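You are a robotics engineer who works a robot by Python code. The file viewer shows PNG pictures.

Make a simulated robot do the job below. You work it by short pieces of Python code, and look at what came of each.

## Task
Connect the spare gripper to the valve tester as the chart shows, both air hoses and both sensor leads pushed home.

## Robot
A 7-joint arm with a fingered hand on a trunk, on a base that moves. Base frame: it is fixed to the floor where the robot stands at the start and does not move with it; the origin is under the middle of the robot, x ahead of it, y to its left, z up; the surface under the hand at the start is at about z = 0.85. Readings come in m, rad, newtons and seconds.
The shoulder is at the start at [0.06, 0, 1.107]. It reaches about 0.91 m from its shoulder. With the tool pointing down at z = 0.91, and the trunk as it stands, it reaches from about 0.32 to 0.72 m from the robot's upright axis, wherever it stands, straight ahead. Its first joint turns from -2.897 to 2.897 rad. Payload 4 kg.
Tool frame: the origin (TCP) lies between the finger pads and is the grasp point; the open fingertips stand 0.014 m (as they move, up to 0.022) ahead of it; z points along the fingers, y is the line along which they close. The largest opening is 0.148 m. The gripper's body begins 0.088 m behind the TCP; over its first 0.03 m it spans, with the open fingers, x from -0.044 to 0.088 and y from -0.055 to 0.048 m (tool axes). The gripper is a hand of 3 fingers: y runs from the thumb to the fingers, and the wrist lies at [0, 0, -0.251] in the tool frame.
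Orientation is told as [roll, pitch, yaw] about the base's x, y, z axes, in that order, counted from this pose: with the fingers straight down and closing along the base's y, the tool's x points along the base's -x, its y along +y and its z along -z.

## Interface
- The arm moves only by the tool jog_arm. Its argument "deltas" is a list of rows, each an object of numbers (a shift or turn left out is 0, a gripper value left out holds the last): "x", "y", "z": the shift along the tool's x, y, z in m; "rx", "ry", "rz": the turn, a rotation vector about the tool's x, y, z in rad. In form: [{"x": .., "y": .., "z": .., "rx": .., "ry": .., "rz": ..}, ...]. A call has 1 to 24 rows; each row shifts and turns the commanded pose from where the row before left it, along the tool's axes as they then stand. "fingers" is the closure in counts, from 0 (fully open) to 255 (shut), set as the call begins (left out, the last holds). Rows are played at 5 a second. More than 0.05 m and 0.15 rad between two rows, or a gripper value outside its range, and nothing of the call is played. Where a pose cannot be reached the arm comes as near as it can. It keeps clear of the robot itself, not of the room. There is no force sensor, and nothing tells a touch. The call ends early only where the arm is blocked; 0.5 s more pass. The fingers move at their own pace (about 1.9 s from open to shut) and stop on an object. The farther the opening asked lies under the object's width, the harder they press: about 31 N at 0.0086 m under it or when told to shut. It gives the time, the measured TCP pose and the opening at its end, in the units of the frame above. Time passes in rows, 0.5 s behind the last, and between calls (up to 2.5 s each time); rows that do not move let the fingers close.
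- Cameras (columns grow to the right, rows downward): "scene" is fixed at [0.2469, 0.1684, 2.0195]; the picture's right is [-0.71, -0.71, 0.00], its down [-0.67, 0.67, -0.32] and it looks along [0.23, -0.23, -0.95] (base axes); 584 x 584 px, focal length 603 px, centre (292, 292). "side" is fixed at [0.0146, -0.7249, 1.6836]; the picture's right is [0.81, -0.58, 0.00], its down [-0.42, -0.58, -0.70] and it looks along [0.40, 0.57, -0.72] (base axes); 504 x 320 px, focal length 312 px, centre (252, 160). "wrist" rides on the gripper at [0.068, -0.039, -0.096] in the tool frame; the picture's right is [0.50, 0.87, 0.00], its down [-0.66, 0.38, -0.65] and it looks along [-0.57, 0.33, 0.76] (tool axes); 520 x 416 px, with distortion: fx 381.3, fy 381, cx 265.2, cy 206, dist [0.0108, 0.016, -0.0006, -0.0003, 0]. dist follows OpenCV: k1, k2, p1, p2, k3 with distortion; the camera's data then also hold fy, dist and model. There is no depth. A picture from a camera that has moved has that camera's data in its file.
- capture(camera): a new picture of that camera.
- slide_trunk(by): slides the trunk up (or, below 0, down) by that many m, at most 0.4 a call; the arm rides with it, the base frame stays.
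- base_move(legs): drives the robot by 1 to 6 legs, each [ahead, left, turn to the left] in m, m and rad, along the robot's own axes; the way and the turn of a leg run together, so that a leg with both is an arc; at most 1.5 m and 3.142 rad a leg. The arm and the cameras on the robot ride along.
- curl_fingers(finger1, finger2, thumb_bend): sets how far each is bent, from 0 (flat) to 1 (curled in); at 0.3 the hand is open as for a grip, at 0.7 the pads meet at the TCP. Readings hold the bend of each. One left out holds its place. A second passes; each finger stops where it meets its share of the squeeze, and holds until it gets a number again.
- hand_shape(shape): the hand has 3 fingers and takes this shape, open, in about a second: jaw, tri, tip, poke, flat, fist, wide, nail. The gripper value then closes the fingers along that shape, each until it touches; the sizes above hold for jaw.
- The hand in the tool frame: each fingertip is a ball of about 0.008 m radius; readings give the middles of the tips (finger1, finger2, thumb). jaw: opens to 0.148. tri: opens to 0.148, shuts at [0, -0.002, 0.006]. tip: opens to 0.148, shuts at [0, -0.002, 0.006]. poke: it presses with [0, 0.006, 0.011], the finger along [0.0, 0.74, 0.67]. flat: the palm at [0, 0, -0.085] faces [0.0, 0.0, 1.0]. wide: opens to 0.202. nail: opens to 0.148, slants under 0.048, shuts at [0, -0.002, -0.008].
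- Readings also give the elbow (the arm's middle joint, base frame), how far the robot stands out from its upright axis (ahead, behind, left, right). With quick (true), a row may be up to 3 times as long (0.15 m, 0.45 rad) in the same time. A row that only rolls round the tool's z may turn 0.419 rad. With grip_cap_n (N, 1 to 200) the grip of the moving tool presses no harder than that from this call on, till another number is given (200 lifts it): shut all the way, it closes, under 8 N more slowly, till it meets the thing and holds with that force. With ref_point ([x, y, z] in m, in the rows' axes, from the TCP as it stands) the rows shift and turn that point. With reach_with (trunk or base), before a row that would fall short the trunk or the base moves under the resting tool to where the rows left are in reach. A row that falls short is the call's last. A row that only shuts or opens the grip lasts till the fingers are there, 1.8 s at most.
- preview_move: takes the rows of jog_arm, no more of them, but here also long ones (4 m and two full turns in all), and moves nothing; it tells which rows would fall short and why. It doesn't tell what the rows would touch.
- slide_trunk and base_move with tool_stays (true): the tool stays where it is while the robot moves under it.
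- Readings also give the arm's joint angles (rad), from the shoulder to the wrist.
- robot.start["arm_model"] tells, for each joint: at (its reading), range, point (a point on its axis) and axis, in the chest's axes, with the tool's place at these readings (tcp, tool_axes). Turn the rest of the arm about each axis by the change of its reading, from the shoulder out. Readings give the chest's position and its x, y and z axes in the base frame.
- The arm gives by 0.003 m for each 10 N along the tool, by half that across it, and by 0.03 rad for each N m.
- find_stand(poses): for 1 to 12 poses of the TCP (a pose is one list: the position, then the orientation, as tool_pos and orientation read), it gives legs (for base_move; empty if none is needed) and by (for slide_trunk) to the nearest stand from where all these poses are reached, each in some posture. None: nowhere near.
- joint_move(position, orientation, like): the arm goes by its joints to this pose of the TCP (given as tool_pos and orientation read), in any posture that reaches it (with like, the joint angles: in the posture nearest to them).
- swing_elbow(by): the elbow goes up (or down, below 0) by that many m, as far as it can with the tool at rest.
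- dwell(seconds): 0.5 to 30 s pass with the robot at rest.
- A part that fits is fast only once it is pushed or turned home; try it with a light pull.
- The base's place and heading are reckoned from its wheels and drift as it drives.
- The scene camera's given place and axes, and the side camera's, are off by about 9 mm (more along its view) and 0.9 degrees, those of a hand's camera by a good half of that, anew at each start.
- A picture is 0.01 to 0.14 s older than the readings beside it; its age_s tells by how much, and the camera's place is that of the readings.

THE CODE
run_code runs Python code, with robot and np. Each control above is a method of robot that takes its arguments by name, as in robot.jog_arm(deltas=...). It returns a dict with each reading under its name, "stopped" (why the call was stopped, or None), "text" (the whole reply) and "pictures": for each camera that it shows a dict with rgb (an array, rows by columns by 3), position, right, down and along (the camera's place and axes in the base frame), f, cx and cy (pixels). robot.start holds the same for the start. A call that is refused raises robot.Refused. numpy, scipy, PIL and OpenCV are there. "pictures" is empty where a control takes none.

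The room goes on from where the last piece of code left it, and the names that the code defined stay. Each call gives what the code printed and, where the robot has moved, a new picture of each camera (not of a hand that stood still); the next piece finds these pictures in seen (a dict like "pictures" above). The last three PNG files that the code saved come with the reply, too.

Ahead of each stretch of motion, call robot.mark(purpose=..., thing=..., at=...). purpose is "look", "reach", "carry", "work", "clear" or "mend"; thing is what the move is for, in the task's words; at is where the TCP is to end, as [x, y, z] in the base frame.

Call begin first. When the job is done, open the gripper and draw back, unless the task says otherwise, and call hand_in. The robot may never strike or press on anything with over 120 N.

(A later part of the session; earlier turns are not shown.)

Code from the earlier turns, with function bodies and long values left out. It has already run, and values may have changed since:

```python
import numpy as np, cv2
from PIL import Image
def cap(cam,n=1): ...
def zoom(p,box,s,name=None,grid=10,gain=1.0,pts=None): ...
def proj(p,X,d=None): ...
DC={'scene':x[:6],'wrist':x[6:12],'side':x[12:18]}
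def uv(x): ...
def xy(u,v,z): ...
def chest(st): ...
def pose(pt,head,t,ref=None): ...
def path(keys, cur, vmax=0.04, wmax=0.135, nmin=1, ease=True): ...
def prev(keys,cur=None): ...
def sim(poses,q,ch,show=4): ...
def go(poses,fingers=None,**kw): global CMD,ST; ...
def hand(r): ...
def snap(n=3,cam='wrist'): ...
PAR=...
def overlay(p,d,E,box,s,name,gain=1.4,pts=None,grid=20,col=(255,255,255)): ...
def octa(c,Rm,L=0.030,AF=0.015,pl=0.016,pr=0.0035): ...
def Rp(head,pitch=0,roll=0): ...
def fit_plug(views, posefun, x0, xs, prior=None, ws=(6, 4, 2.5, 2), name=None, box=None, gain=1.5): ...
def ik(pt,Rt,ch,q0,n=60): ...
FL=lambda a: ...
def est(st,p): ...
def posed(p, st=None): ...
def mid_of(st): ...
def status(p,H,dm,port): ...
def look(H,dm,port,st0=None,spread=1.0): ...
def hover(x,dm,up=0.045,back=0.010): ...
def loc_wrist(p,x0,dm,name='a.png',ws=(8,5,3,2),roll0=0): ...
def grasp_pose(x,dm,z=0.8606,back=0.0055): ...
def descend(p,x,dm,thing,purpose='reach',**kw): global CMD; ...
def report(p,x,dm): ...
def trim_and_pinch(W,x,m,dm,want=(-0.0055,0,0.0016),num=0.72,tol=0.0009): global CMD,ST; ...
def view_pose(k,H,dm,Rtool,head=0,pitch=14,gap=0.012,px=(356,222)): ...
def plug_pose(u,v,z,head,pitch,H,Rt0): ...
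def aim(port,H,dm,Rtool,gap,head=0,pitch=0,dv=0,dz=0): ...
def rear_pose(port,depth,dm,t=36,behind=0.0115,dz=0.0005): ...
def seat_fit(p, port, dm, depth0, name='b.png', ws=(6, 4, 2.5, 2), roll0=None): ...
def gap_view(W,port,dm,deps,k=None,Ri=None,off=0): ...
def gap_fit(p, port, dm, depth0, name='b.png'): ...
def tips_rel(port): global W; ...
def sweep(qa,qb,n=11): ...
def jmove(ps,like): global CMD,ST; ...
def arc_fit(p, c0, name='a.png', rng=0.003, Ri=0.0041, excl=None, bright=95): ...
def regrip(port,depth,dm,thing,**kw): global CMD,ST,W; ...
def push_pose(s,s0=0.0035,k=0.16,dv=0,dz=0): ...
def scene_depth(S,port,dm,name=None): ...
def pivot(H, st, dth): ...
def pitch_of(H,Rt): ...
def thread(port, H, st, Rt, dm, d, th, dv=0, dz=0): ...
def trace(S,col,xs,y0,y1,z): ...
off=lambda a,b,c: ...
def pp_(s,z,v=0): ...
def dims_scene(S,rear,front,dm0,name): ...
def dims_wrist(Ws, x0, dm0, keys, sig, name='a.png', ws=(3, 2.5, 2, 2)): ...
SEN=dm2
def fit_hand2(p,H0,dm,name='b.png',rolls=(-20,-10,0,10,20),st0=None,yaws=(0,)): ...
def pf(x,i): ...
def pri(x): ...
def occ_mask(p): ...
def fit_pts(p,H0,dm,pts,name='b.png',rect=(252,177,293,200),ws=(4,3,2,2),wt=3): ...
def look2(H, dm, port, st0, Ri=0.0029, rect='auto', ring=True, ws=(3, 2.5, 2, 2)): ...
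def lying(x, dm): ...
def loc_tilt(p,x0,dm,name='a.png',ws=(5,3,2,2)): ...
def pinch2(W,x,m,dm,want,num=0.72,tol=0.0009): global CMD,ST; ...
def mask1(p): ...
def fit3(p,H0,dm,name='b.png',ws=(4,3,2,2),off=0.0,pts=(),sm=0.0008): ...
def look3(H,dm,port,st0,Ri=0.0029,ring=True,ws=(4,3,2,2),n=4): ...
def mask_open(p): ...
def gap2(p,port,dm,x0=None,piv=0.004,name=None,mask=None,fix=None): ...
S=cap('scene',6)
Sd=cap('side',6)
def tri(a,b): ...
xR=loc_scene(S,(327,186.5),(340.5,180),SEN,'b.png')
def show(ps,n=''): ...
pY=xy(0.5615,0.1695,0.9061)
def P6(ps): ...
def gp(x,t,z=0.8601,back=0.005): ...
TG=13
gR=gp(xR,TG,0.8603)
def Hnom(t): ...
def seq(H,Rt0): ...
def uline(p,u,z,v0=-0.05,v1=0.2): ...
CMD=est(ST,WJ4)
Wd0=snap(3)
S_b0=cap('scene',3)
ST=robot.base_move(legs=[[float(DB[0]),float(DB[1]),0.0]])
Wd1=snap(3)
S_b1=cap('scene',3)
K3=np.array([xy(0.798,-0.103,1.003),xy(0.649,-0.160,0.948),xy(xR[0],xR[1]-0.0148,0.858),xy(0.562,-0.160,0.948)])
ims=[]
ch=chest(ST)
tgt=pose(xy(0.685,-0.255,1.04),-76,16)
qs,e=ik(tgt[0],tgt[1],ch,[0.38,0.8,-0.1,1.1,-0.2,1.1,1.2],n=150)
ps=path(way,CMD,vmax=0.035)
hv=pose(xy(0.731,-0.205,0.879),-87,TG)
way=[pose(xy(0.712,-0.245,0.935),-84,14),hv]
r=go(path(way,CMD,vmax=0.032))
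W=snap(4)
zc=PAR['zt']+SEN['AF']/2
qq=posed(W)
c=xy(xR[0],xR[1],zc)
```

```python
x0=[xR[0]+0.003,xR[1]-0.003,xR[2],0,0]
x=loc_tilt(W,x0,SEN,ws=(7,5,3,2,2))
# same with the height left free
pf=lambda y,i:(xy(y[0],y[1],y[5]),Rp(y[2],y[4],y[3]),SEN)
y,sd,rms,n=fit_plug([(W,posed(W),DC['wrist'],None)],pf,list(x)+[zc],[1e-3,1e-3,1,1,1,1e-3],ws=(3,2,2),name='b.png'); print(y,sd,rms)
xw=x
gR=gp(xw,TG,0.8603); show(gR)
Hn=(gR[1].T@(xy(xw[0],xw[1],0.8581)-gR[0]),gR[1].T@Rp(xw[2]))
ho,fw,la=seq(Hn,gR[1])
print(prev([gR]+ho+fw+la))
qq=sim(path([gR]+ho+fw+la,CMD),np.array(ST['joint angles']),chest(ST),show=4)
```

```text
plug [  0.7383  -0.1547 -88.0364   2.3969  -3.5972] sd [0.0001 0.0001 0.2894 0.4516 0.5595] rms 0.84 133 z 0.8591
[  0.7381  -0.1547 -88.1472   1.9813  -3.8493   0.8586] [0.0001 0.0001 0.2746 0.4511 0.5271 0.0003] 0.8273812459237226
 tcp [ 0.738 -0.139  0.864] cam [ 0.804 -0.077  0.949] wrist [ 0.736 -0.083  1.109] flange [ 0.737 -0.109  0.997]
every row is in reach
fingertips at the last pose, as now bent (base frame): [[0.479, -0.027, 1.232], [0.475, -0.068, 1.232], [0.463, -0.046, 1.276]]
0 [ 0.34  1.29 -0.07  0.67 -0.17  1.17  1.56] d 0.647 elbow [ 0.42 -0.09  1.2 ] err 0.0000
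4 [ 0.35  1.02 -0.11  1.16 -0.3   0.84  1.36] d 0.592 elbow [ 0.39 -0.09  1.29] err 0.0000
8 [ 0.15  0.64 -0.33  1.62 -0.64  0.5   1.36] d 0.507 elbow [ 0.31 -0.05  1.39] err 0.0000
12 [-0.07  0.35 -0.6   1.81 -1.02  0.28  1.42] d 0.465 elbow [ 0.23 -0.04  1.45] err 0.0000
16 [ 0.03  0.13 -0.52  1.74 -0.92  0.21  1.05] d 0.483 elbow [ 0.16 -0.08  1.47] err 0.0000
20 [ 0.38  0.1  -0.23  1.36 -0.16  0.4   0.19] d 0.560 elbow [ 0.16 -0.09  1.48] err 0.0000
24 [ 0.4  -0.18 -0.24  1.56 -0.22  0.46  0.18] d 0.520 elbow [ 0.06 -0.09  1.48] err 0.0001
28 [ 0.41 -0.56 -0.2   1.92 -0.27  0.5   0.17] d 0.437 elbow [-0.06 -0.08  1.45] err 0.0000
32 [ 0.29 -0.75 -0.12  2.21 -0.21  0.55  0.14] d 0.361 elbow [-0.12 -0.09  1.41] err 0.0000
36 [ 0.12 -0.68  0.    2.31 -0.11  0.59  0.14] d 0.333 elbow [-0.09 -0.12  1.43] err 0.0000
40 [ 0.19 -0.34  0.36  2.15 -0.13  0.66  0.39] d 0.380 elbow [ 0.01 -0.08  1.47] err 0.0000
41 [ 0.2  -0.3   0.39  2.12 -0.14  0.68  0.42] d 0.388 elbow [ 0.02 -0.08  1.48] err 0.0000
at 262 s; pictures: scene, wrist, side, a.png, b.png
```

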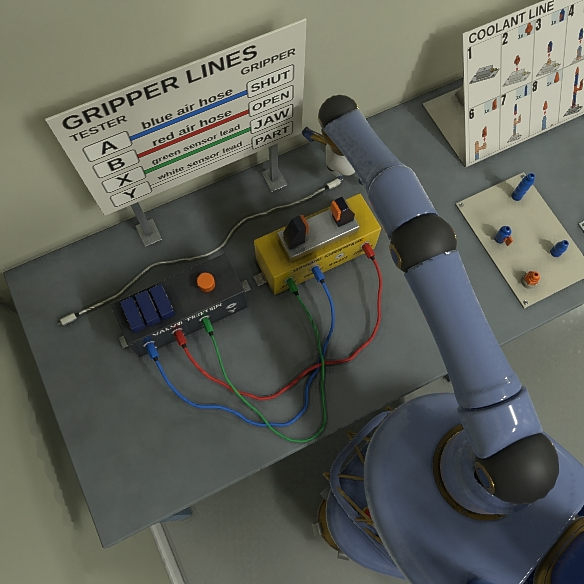

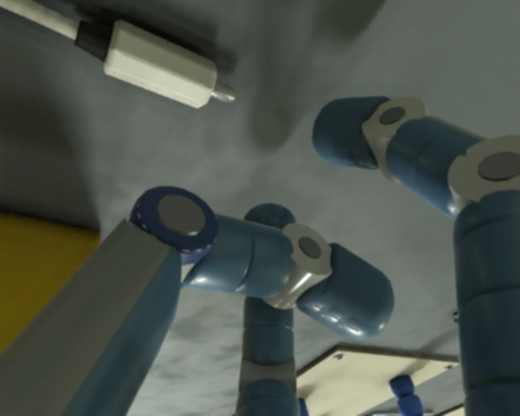

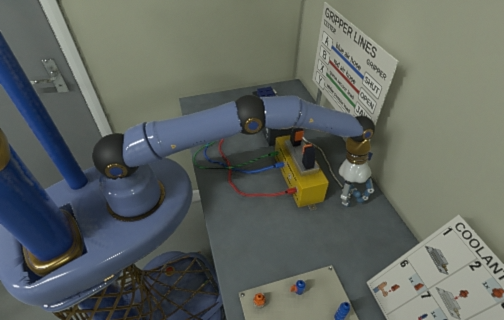

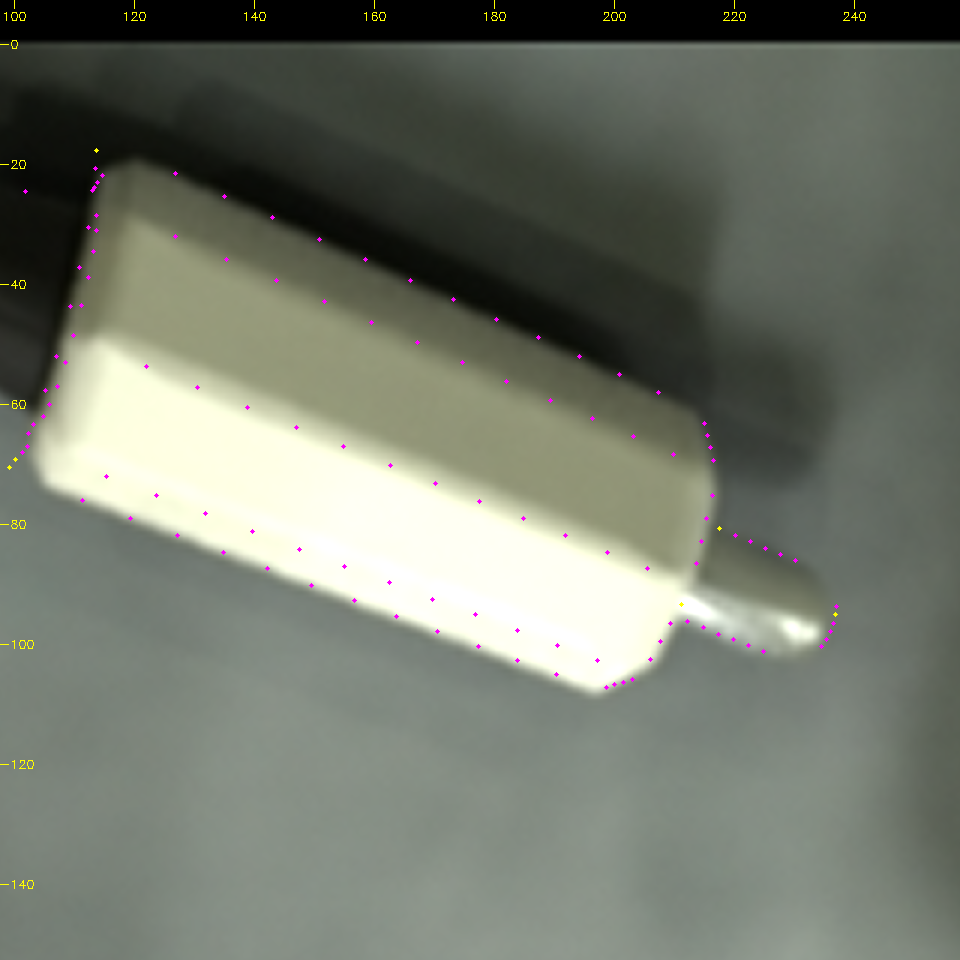

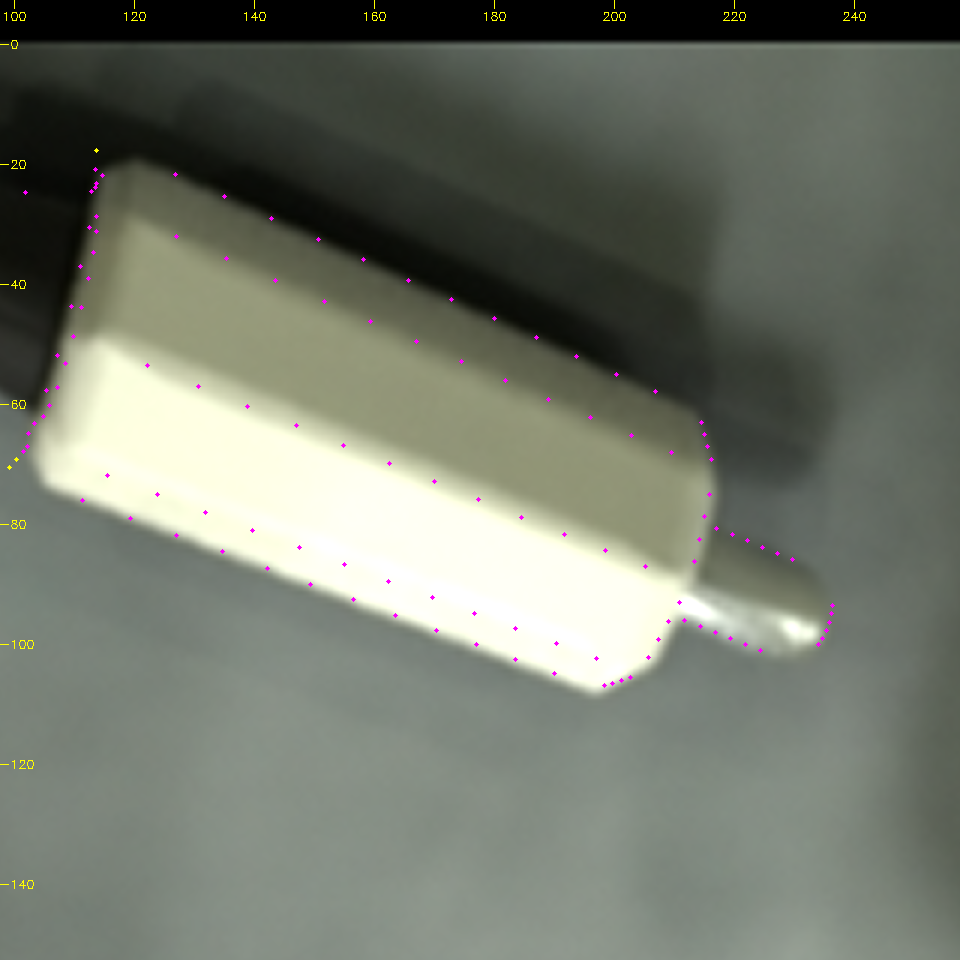

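```python
xf=loc_wrist(W,x,SEN,name=None,ws=(3,2,2))
xw=np.array([(x[0]+xf[0])/2,(x[1]+xf[1])/2,(x[2]+xf[2])/2]); print(xw)
CMD=est(ST,W)
gR=gp(xw,TG,0.8608)
way=[(gp(xw,TG,0.871,back=-0.032)),(gp(xw,TG,0.867,back=-0.004)),gR]
for k in way: show(k)
robot.mark(purpose='reach',thing='white sensor lead, right plug',at=FL(gR[0]))
r=go(path(way,CMD,vmax=0.012,wmax=0.06)); hand(r)
W=snap(4); Ww1=W
x=loc_tilt(W,[xw[0],xw[1],xw[2],0,-1],SEN,ws=(5,3,2,2)); m=report(W,x,SEN)
```

```text
plug [  0.7379  -0.1548 -87.9163   0.1868  -3.1478] rms 0.94 136
[  0.7381  -0.1547 -87.9764]
 tcp [ 0.739 -0.176  0.875] cam [ 0.805 -0.114  0.959] wrist [ 0.737 -0.12   1.119] flange [ 0.738 -0.146  1.007]
 tcp [ 0.738 -0.148  0.871] cam [ 0.804 -0.086  0.955] wrist [ 0.736 -0.092  1.115] flange [ 0.737 -0.118  1.003]
 tcp [ 0.738 -0.139  0.865] cam [ 0.803 -0.077  0.949] wrist [ 0.736 -0.083  1.109] flange [ 0.736 -0.109  0.997]
t 263.9 stopped None tcp [ 0.7388 -0.1406  0.8657] err mm [ 1.3 -1.4  1.2] rot [ 0.002  -0.0019  0.003 ] q [0.309, 1.326, -0.075, 0.611, -0.162, 1.201, 1.593]
width 0.0367 bend [0.61, 0.61, 0.99] tips [[0.0207, 0.0125, 0.006], [-0.021, 0.0136, 0.0062], [0.0001, 0.0282, -0.0382]]
plug [  0.738   -0.1532 -87.0873   3.1088  -1.1343] sd [0.0001 0.0001 0.2278 0.5886 0.3026] rms 0.90 119 z 0.8584
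finger1, finger2 in plug frame mm [[0.4, 22.4, 4.2], [1.0, -19.3, 4.2]] pinch [-2.8  1.8  3.5] z 0.8617
at 264 s; pictures: scene, wrist, side, a.png
```

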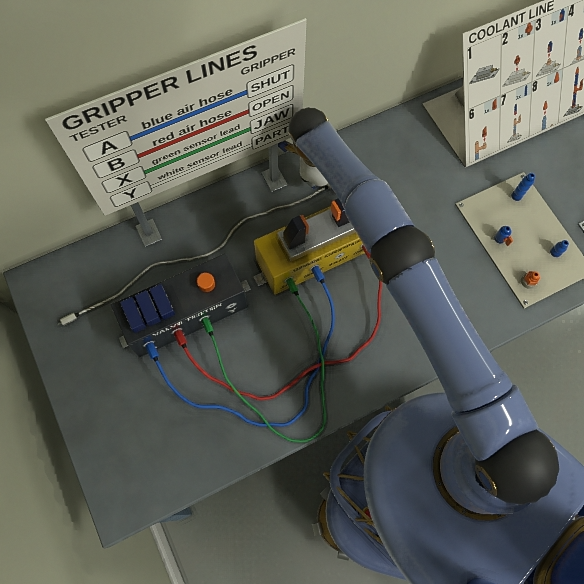

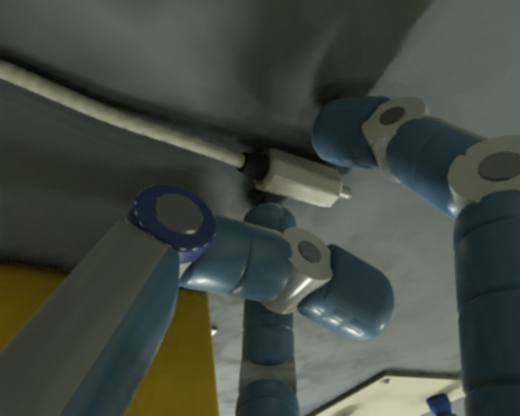

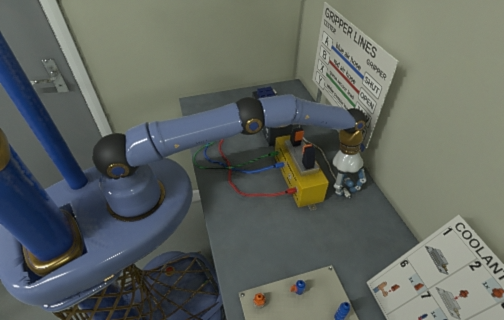

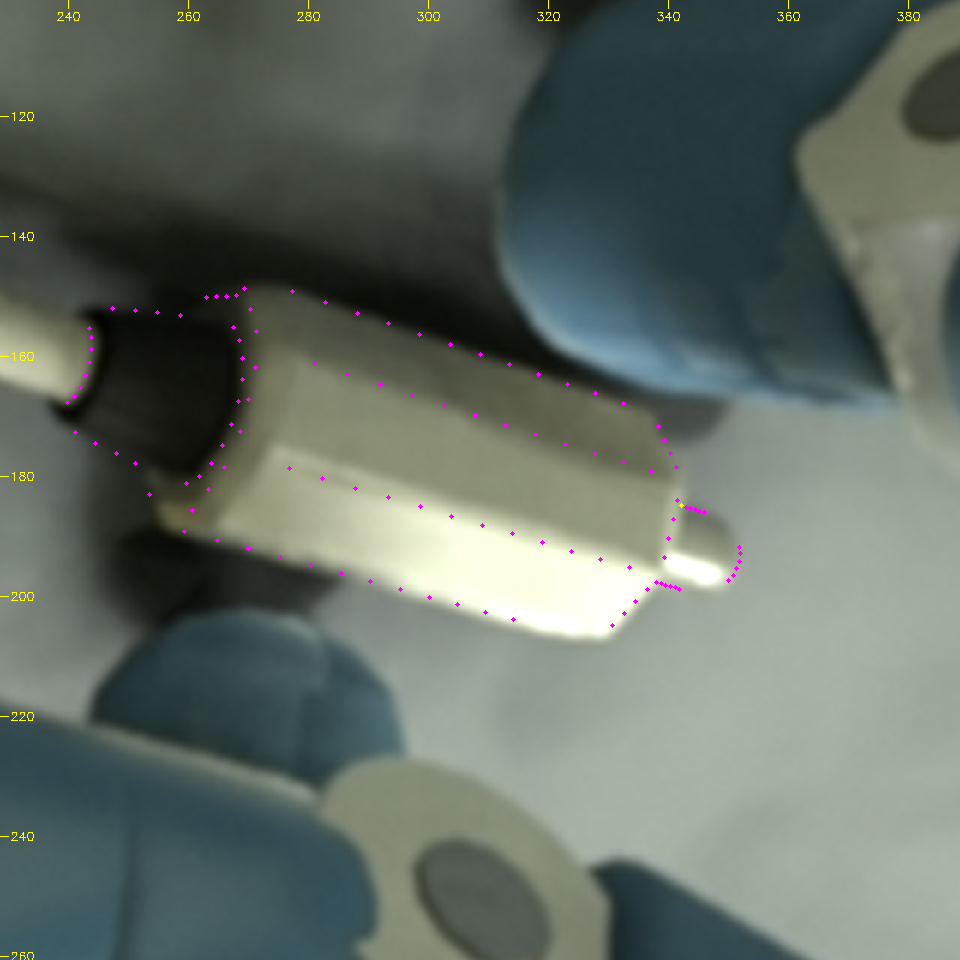

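```python
CMD=est(ST,W); d=np.array([-0.0043,0.0,0.0021])-m; print(d)
r=go([(CMD[0]+Rp(x[2])@d,CMD[1])])
W=snap(3); Ww2=W; x=loc_tilt(W,x,SEN,ws=(6,4,2,2)); m=report(W,x,SEN)
if abs(m[1])<0.0012 and 0.0014<m[2]<0.0029:
    ST=robot.curl_fingers(finger1=0.72,finger2=0.72); hand(ST)
    W=snap(4); Ww3=W; pt,Rt=est(ST,W); c,R,_=lying(x,SEN)
    H=fit3(W,(Rt.T@(c-pt)+[0,-0.001,0],Rt.T@R),SEN,ws=(6,4,3,2,2)); T=np.array(ST['fingertips']); print('tip distance',np.linalg.norm(T[0]-T[1])); status(W,H,SEN,pY); print(uv(pt),uv(CMD[0]))
```

```text
[-0.0015 -0.0018 -0.0014]
t 264.3 stopped None tcp [ 0.7369 -0.1389  0.864 ] err mm [-0.5 -0.6  0. ] rot [-0.0005 -0.0013  0.0002] q [0.305, 1.309, -0.077, 0.651, -0.164, 1.18, 1.599]
plug [  0.7384  -0.1526 -87.7861   3.2152  -1.7675] sd [0.0001 0.0001 0.2437 0.5905 0.3357] rms 0.93 109 z 0.8586
finger1, finger2 in plug frame mm [[-0.6, 19.4, 2.5], [0.4, -22.3, 2.5]] pinch [-3.6 -1.3  1.8] z 0.8599
at 264 s; pictures: scene, wrist, side, a.png
```

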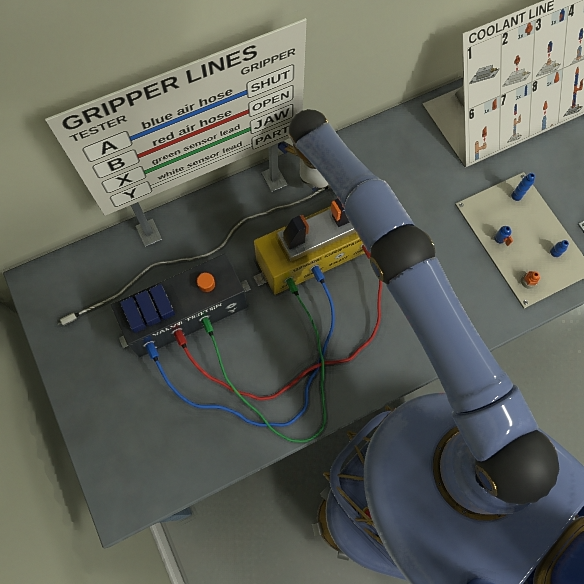

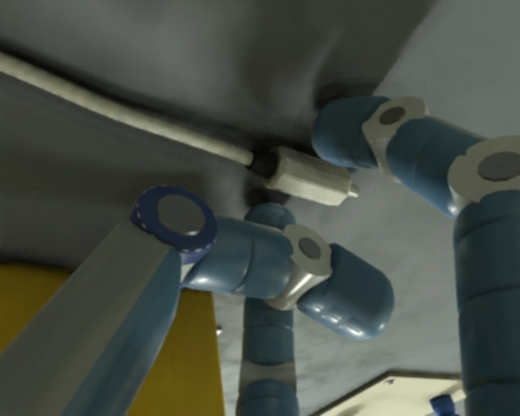

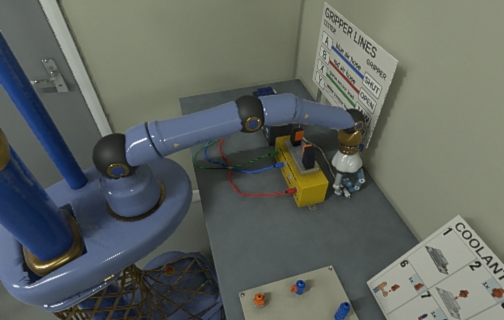

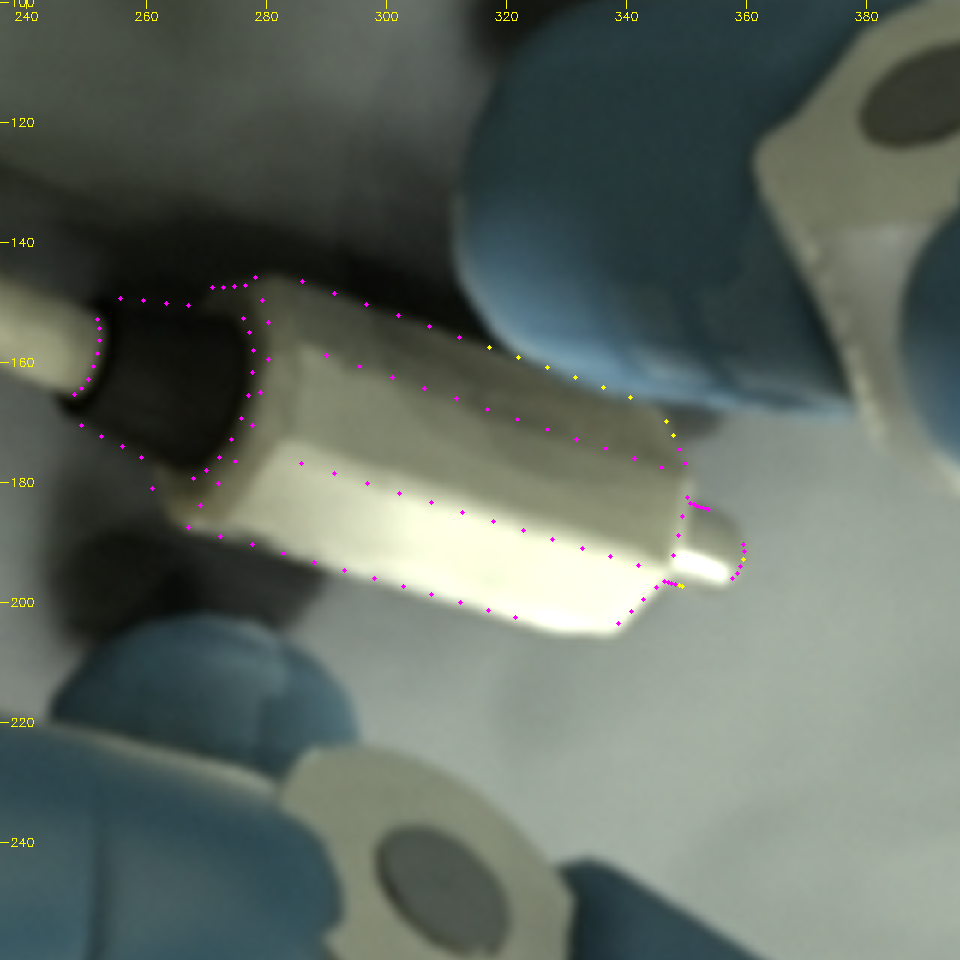

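```python
r=go([(CMD[0]+Rp(x[2])@np.array([-0.0004,0.0013,0.0004]),CMD[1])])
W=snap(3); Ww2=W; x=loc_tilt(W,x,SEN,ws=(6,4,2,2),name=None); m=report(W,x,SEN)
if abs(m[1])<0.0014 and 0.0014<m[2]<0.0030:
    ST=robot.curl_fingers(finger1=0.72,finger2=0.72); hand(ST)
    W=snap(4); Ww3=W; pt,Rt=est(ST,W); c,R,_=lying(x,SEN)
    H=fit3(W,(Rt.T@(c-pt)+[0,-0.002,0],Rt.T@R),SEN,ws=(6,4,3,2,2)); T=np.array(ST['fingertips']); print('tip distance',np.linalg.norm(T[0]-T[1])); status(W,H,SEN,pY); print(uv(pt),uv(CMD[0]))
```

```text
t 265.0 stopped None tcp [ 0.7375 -0.1374  0.8654] err mm [-1.1  0.5  1. ] rot [-0.0005 -0.0013  0.0002] q [0.305, 1.321, -0.075, 0.623, -0.162, 1.194, 1.597]
plug [  0.7387  -0.153  -87.2429   3.4431  -1.0739] sd [0.0001 0.0001 0.2257 0.5882 0.3031] rms 0.74 108 z 0.8584
finger1, finger2 in plug frame mm [[-1.7, 20.9, 3.6], [-1.0, -20.8, 3.6]] pinch [-4.9  0.2  2.9] z 0.8610
width 0.0378 bend [0.67, 0.67, 1.0] tips [[0.0122, 0.0024, 0.0076], [-0.0128, 0.0036, 0.0072], [0.0001, 0.0282, -0.0382]]
rms 0.90 73 sd [0.26 0.21 0.27] [0.7 0.6 0.5] tips in plug frame [[-8.1, 12.4, 0.5], [-6.9, -12.5, 2.9]]
tip distance 0.025031979546172534
tip - port mm (u,v,z) [ 177.4 -344.1  -50.1] plug head -88.4 pitch -2.9 hand head -87.9 tilt 12.9
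[ 0.7379 -0.1376  0.8658] [ 0.7386 -0.1379  0.8644]
at 266 s; pictures: scene, wrist, side, b.png
```

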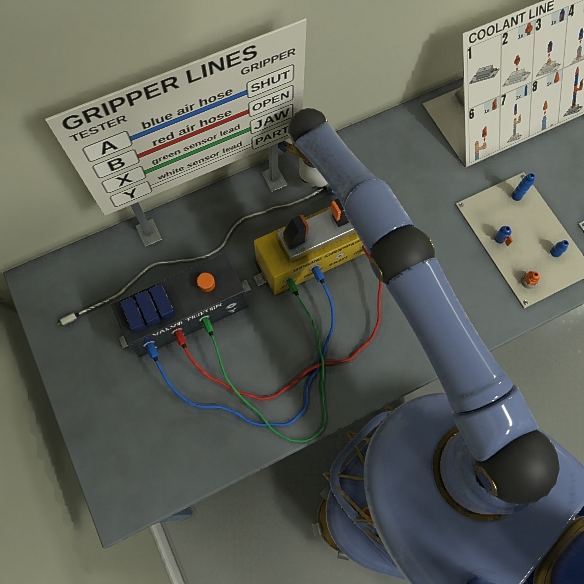

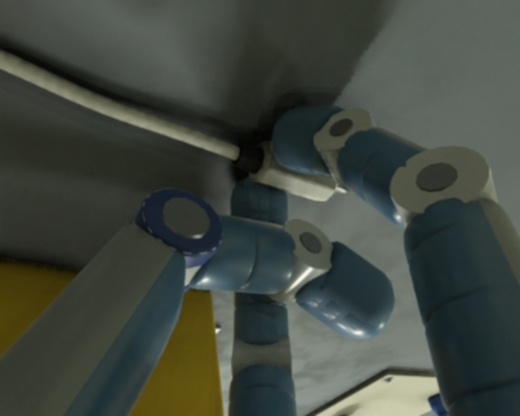

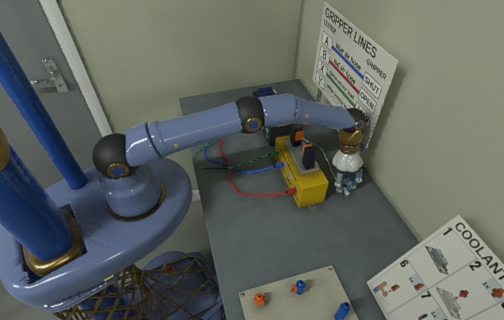

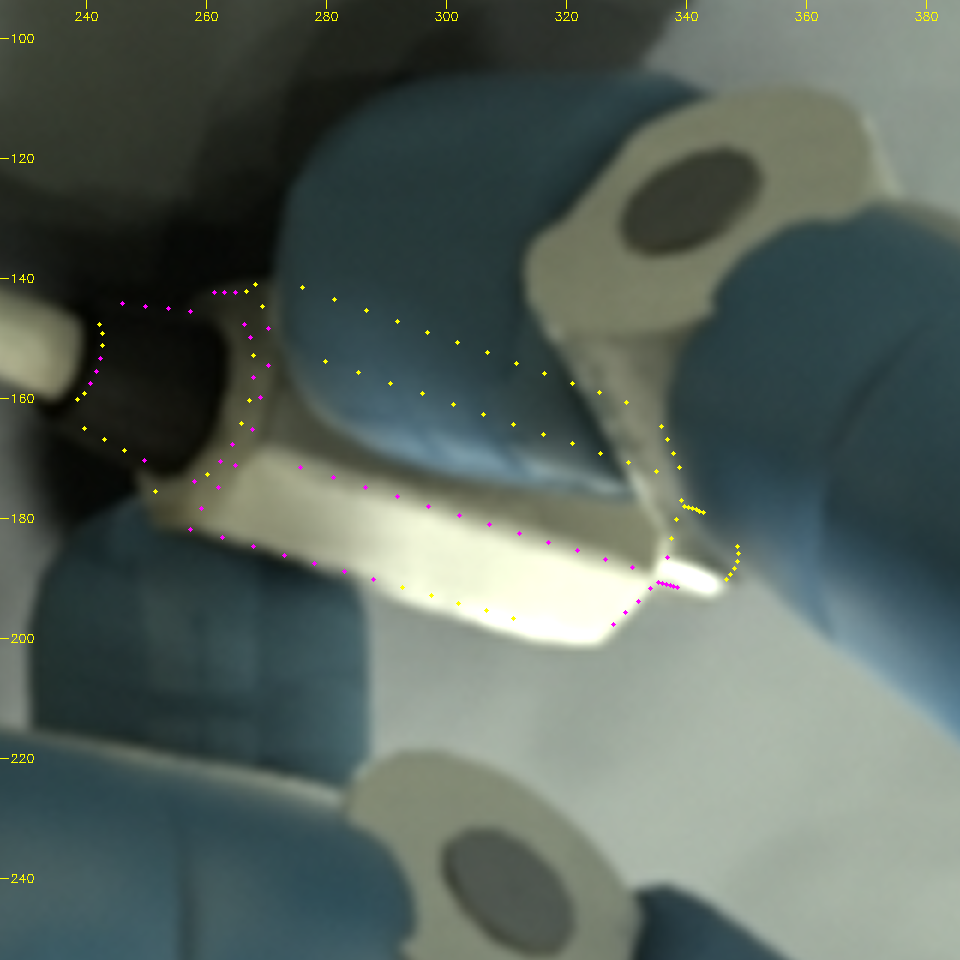

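```python
H0_=(H[0]-H[1][:,0]*0.0014,H[1])
H=fit3(W,H0_,SEN,ws=(4,3,2,2)); status(W,H,SEN,pY)
pt,Rt=est(ST,W); print(uv(pt+Rt@H[0]))
ho,fw,la=seq(H,CMD[1])
for k in ho: show(k)
print(uv(CMD[0]))
```

```text
rms 0.99 93 sd [0.23 0.19 0.24] [0.8 0.5 0.5] tips in plug frame [[-6.7, 12.6, 0.9], [-6.6, -12.3, 2.5]]
tip - port mm (u,v,z) [ 178.7 -343.3  -48.2] plug head -85.5 pitch 0.6 hand head -87.9 tilt 12.9
[ 0.7382 -0.1489  0.8576]
 tcp [ 0.735 -0.157  0.874] cam [ 0.802 -0.096  0.959] wrist [ 0.734 -0.099  1.118] flange [ 0.735 -0.125  1.006]
 tcp [ 0.714 -0.204  0.884] cam [ 0.767 -0.128  0.966] wrist [ 0.7   -0.139  1.126] flange [ 0.706 -0.169  1.015]
 tcp [ 0.699 -0.226  0.955] cam [ 0.726 -0.126  1.023] wrist [ 0.647 -0.124  1.178] flange [ 0.671 -0.171  1.076]
 tcp [ 0.69  -0.235  1.1  ] cam [ 0.667 -0.12   1.138] wrist [ 0.554 -0.11   1.271] flange [ 0.617 -0.168  1.193]
 tcp [ 0.688 -0.243  1.276] cam [ 0.63  -0.135  1.285] wrist [ 0.488 -0.139  1.385] flange [ 0.58  -0.187  1.335]
 tcp [ 0.688 -0.255  1.434] cam [ 0.617 -0.154  1.429] wrist [ 0.464 -0.171  1.511] flange [ 0.567 -0.21   1.476]
 tcp [ 0.683 -0.265  1.514] cam [ 0.612 -0.164  1.505] wrist [ 0.457 -0.18   1.582] flange [ 0.561 -0.219  1.551]
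[ 0.7386 -0.1379  0.8644]
at 266 s; pictures: b.png
```

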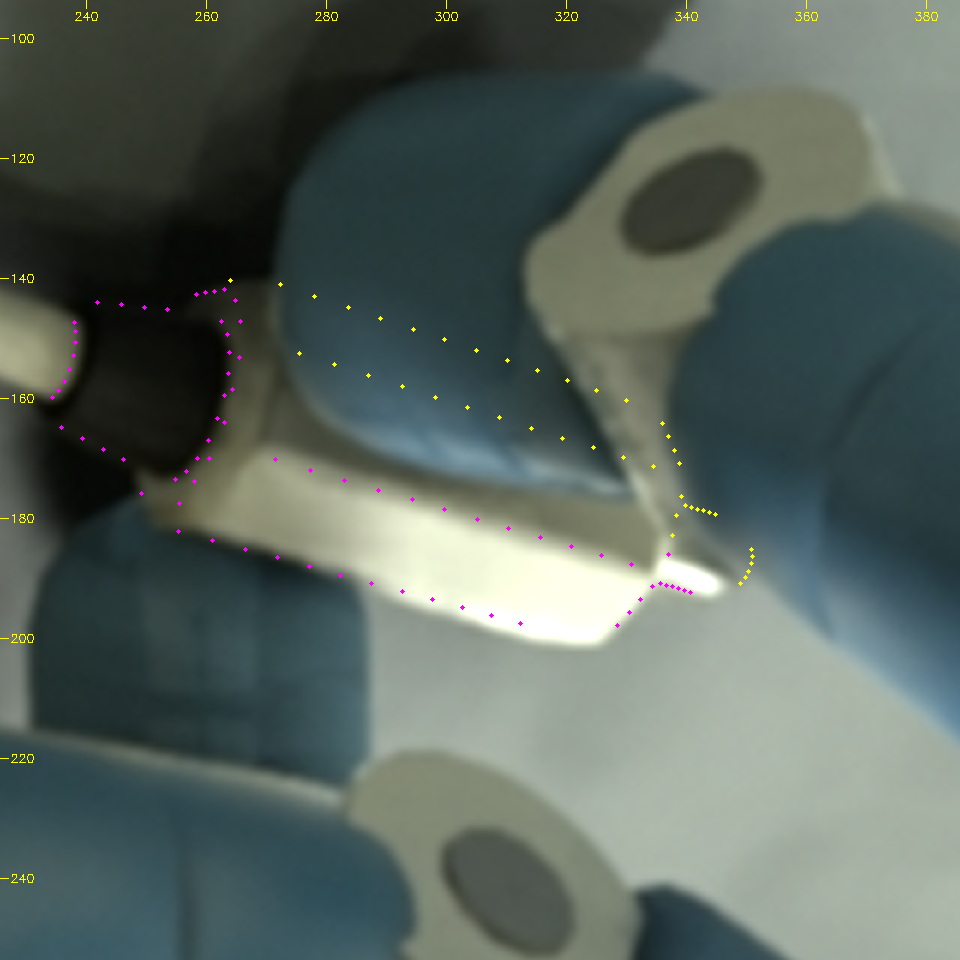

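```python
st0=ST
ps=path(ho[:4],CMD,vmax=0.025,wmax=0.10); print(len(ps))
robot.mark(purpose='carry',thing='white sensor lead, out from behind the boxes',at=FL(ho[-1][0]))
r=go(ps); hand(r)
W=snap(3); H1=fit3(W,(H[0]+(mid_of(ST)-mid_of(st0)),H[1]),SEN,ws=(5,3,2,2)); status(W,H1,SEN,pY); T=np.array(ST['fingertips']); print('tip distance',np.linalg.norm(T[0]-T[1]))
```

```text
13
t 269.1 stopped None tcp [ 0.6876 -0.2324  1.1016] err mm [-2.4  2.8  1.2] rot [-0.0054  0.0031 -0.0055] q [0.054, 0.494, -0.431, 1.726, -0.822, 0.421, 1.41]
width 0.0387 bend [0.67, 0.67, 1.0] tips [[0.0111, 0.0027, 0.0077], [-0.0122, 0.0027, 0.0067], [0.0001, 0.0282, -0.0382]]
rms 0.80 97 sd [0.19 0.19 0.26] [0.9 0.6 0.4] tips in plug frame [[-7.3, 11.7, 3.2], [-8.1, -11.6, 3.6]]
tip - port mm (u,v,z) [ 150.9 -426.8  210.8] plug head -42.8 pitch 38.5 hand head -45.4 tilt 47.4
tip distance 0.02332144935461774
at 269 s; pictures: scene, wrist, side, b.png
```

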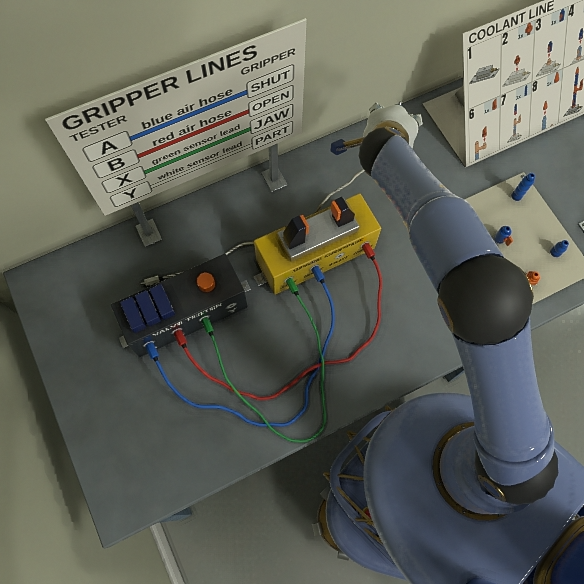

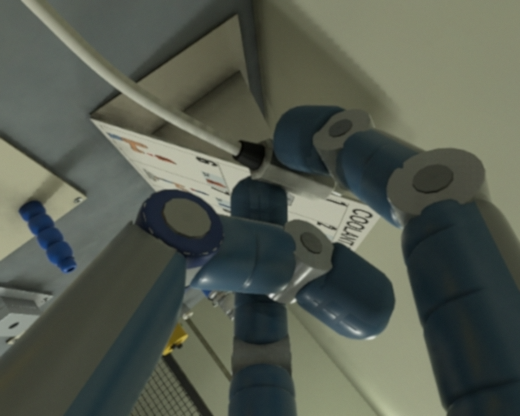

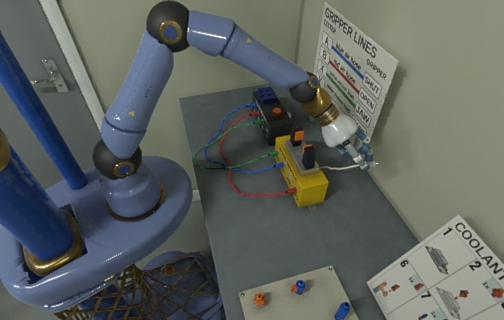

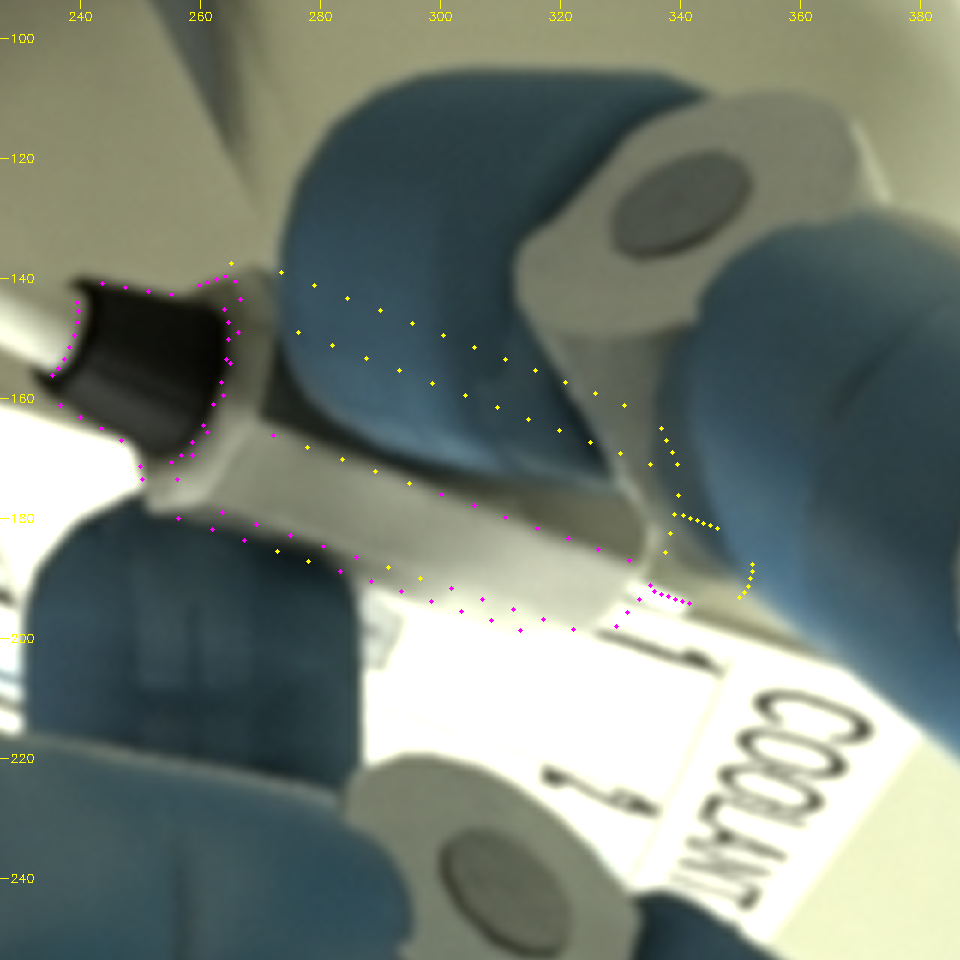

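```python
st0=ST; H=H1
keys=[plug_pose(*k,H,CMD[1]) for k in [(0.715,-0.25,1.28,-28,58),(0.715,-0.265,1.44,-20,68),(0.705,-0.28,1.515,-20,70)]]
for k in keys: show(k)
ps=path(keys,CMD,vmax=0.034,wmax=0.10); print(len(ps)); t_=prev(ps); print(t_)
if t_.startswith('every'):
    robot.mark(purpose='carry',thing='white sensor lead, out from behind the boxes',at=FL(keys[-1][0]))
    r=go(ps); hand(r)
    W=snap(3); H1=fit3(W,(H[0]+(mid_of(ST)-mid_of(st0)),H[1]),SEN,ws=(5,3,2,2)); status(W,H1,SEN,pY); T=np.array(ST['fingertips']); print('tip distance',np.linalg.norm(T[0]-T[1]))
```

```text
tcp [ 0.702 -0.242  1.276] cam [ 0.644 -0.133  1.28 ] wrist [ 0.499 -0.134  1.374] flange [ 0.592 -0.184  1.329]
 tcp [ 0.702 -0.26   1.433] cam [ 0.63  -0.16   1.419] wrist [ 0.473 -0.176  1.49 ] flange [ 0.578 -0.214  1.464]
 tcp [ 0.693 -0.275  1.508] cam [ 0.621 -0.175  1.49 ] wrist [ 0.461 -0.191  1.556] flange [ 0.567 -0.229  1.534]
13
every row is in reach
fingertips at the last pose, as now bent (base frame): [[0.58, -0.476, 1.511], [0.564, -0.494, 1.51], [0.541, -0.461, 1.544]]
t 272.2 stopped None tcp [ 0.6902 -0.2697  1.5084] err mm [-2.4  5.   0.7] rot [-0.0026  0.0057 -0.0018] q [0.478, 0.11, -0.136, 1.319, -0.185, 0.346, 0.23]
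width 0.0365 bend [0.71, 0.71, 1.0] tips [[0.0059, 0.0026, 0.0057], [-0.0058, 0.0016, 0.005], [-0.0008, 0.0278, -0.0391]]
rms 0.53 35 sd [0.22 0.29 0.49] [4.  1.8 1.7] tips in plug frame [[-5.8, 5.6, 2.9], [-8.8, -5.7, 3.5]]
tip - port mm (u,v,z) [ 145.5 -440.2  634.1] plug head 12.4 pitch 74.6 hand head -28.2 tilt 78.6
tip distance 0.011763502879669811
at 273 s; pictures: scene, wrist, side, b.png
```

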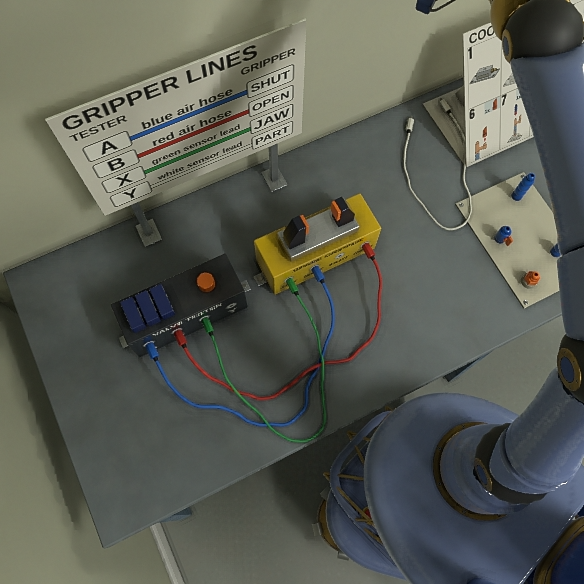

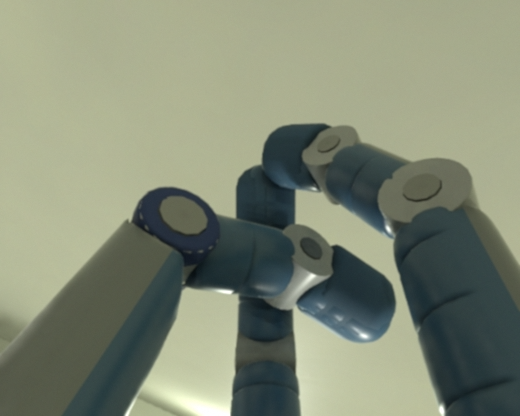

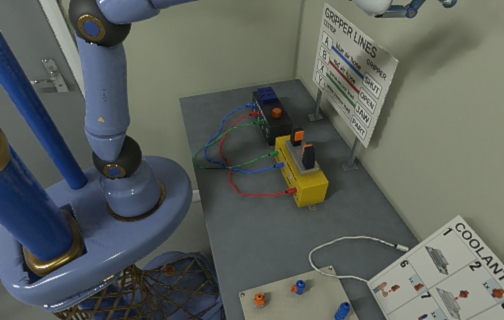

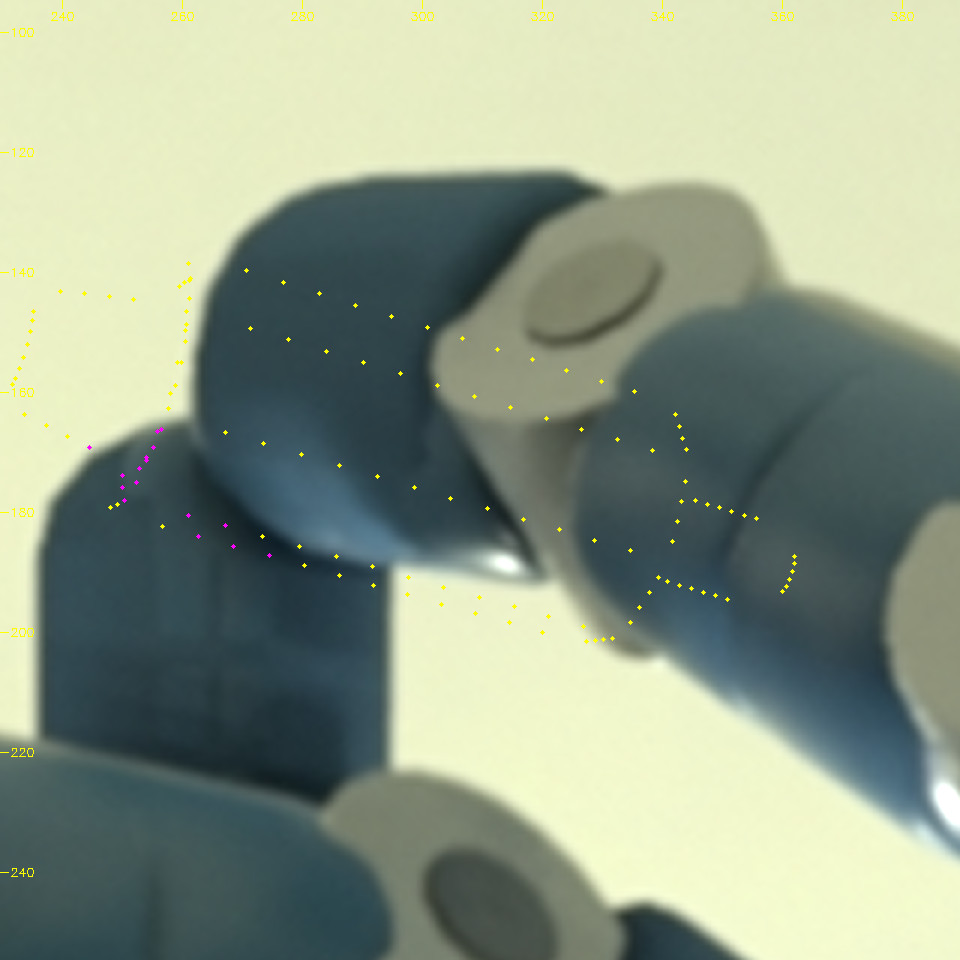

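```python
Sprev=S; Sdprev=Sd
S=cap('scene',8); Sd=cap('side',8)
zoom(S,(370,70,584,320),4,'a.png',grid=20,gain=1.4)
zoom(Sd,(230,200,504,320),4,'b.png',grid=20,gain=1.4)
a=zoom(Sprev,(400,60,584,320),2.6,None,grid=20,gain=1.3); b=zoom(S,(400,60,584,320),2.6,None,grid=20,gain=1.3)
c=zoom(Sdprev,(230,210,504,320),1.745,None,grid=40,gain=1.3); d=zoom(Sd,(230,210,504,320),1.745,None,grid=40,gain=1.3)
top=np.hstack([a,b]); bot=np.hstack([c,d]); w_=min(top.shape[1],bot.shape[1]); Image.fromarray(np.vstack([top[:,:w_],bot[:,:w_]])).save('c.png')
```

```text
at 273 s; pictures: a.png, b.png, c.png
```

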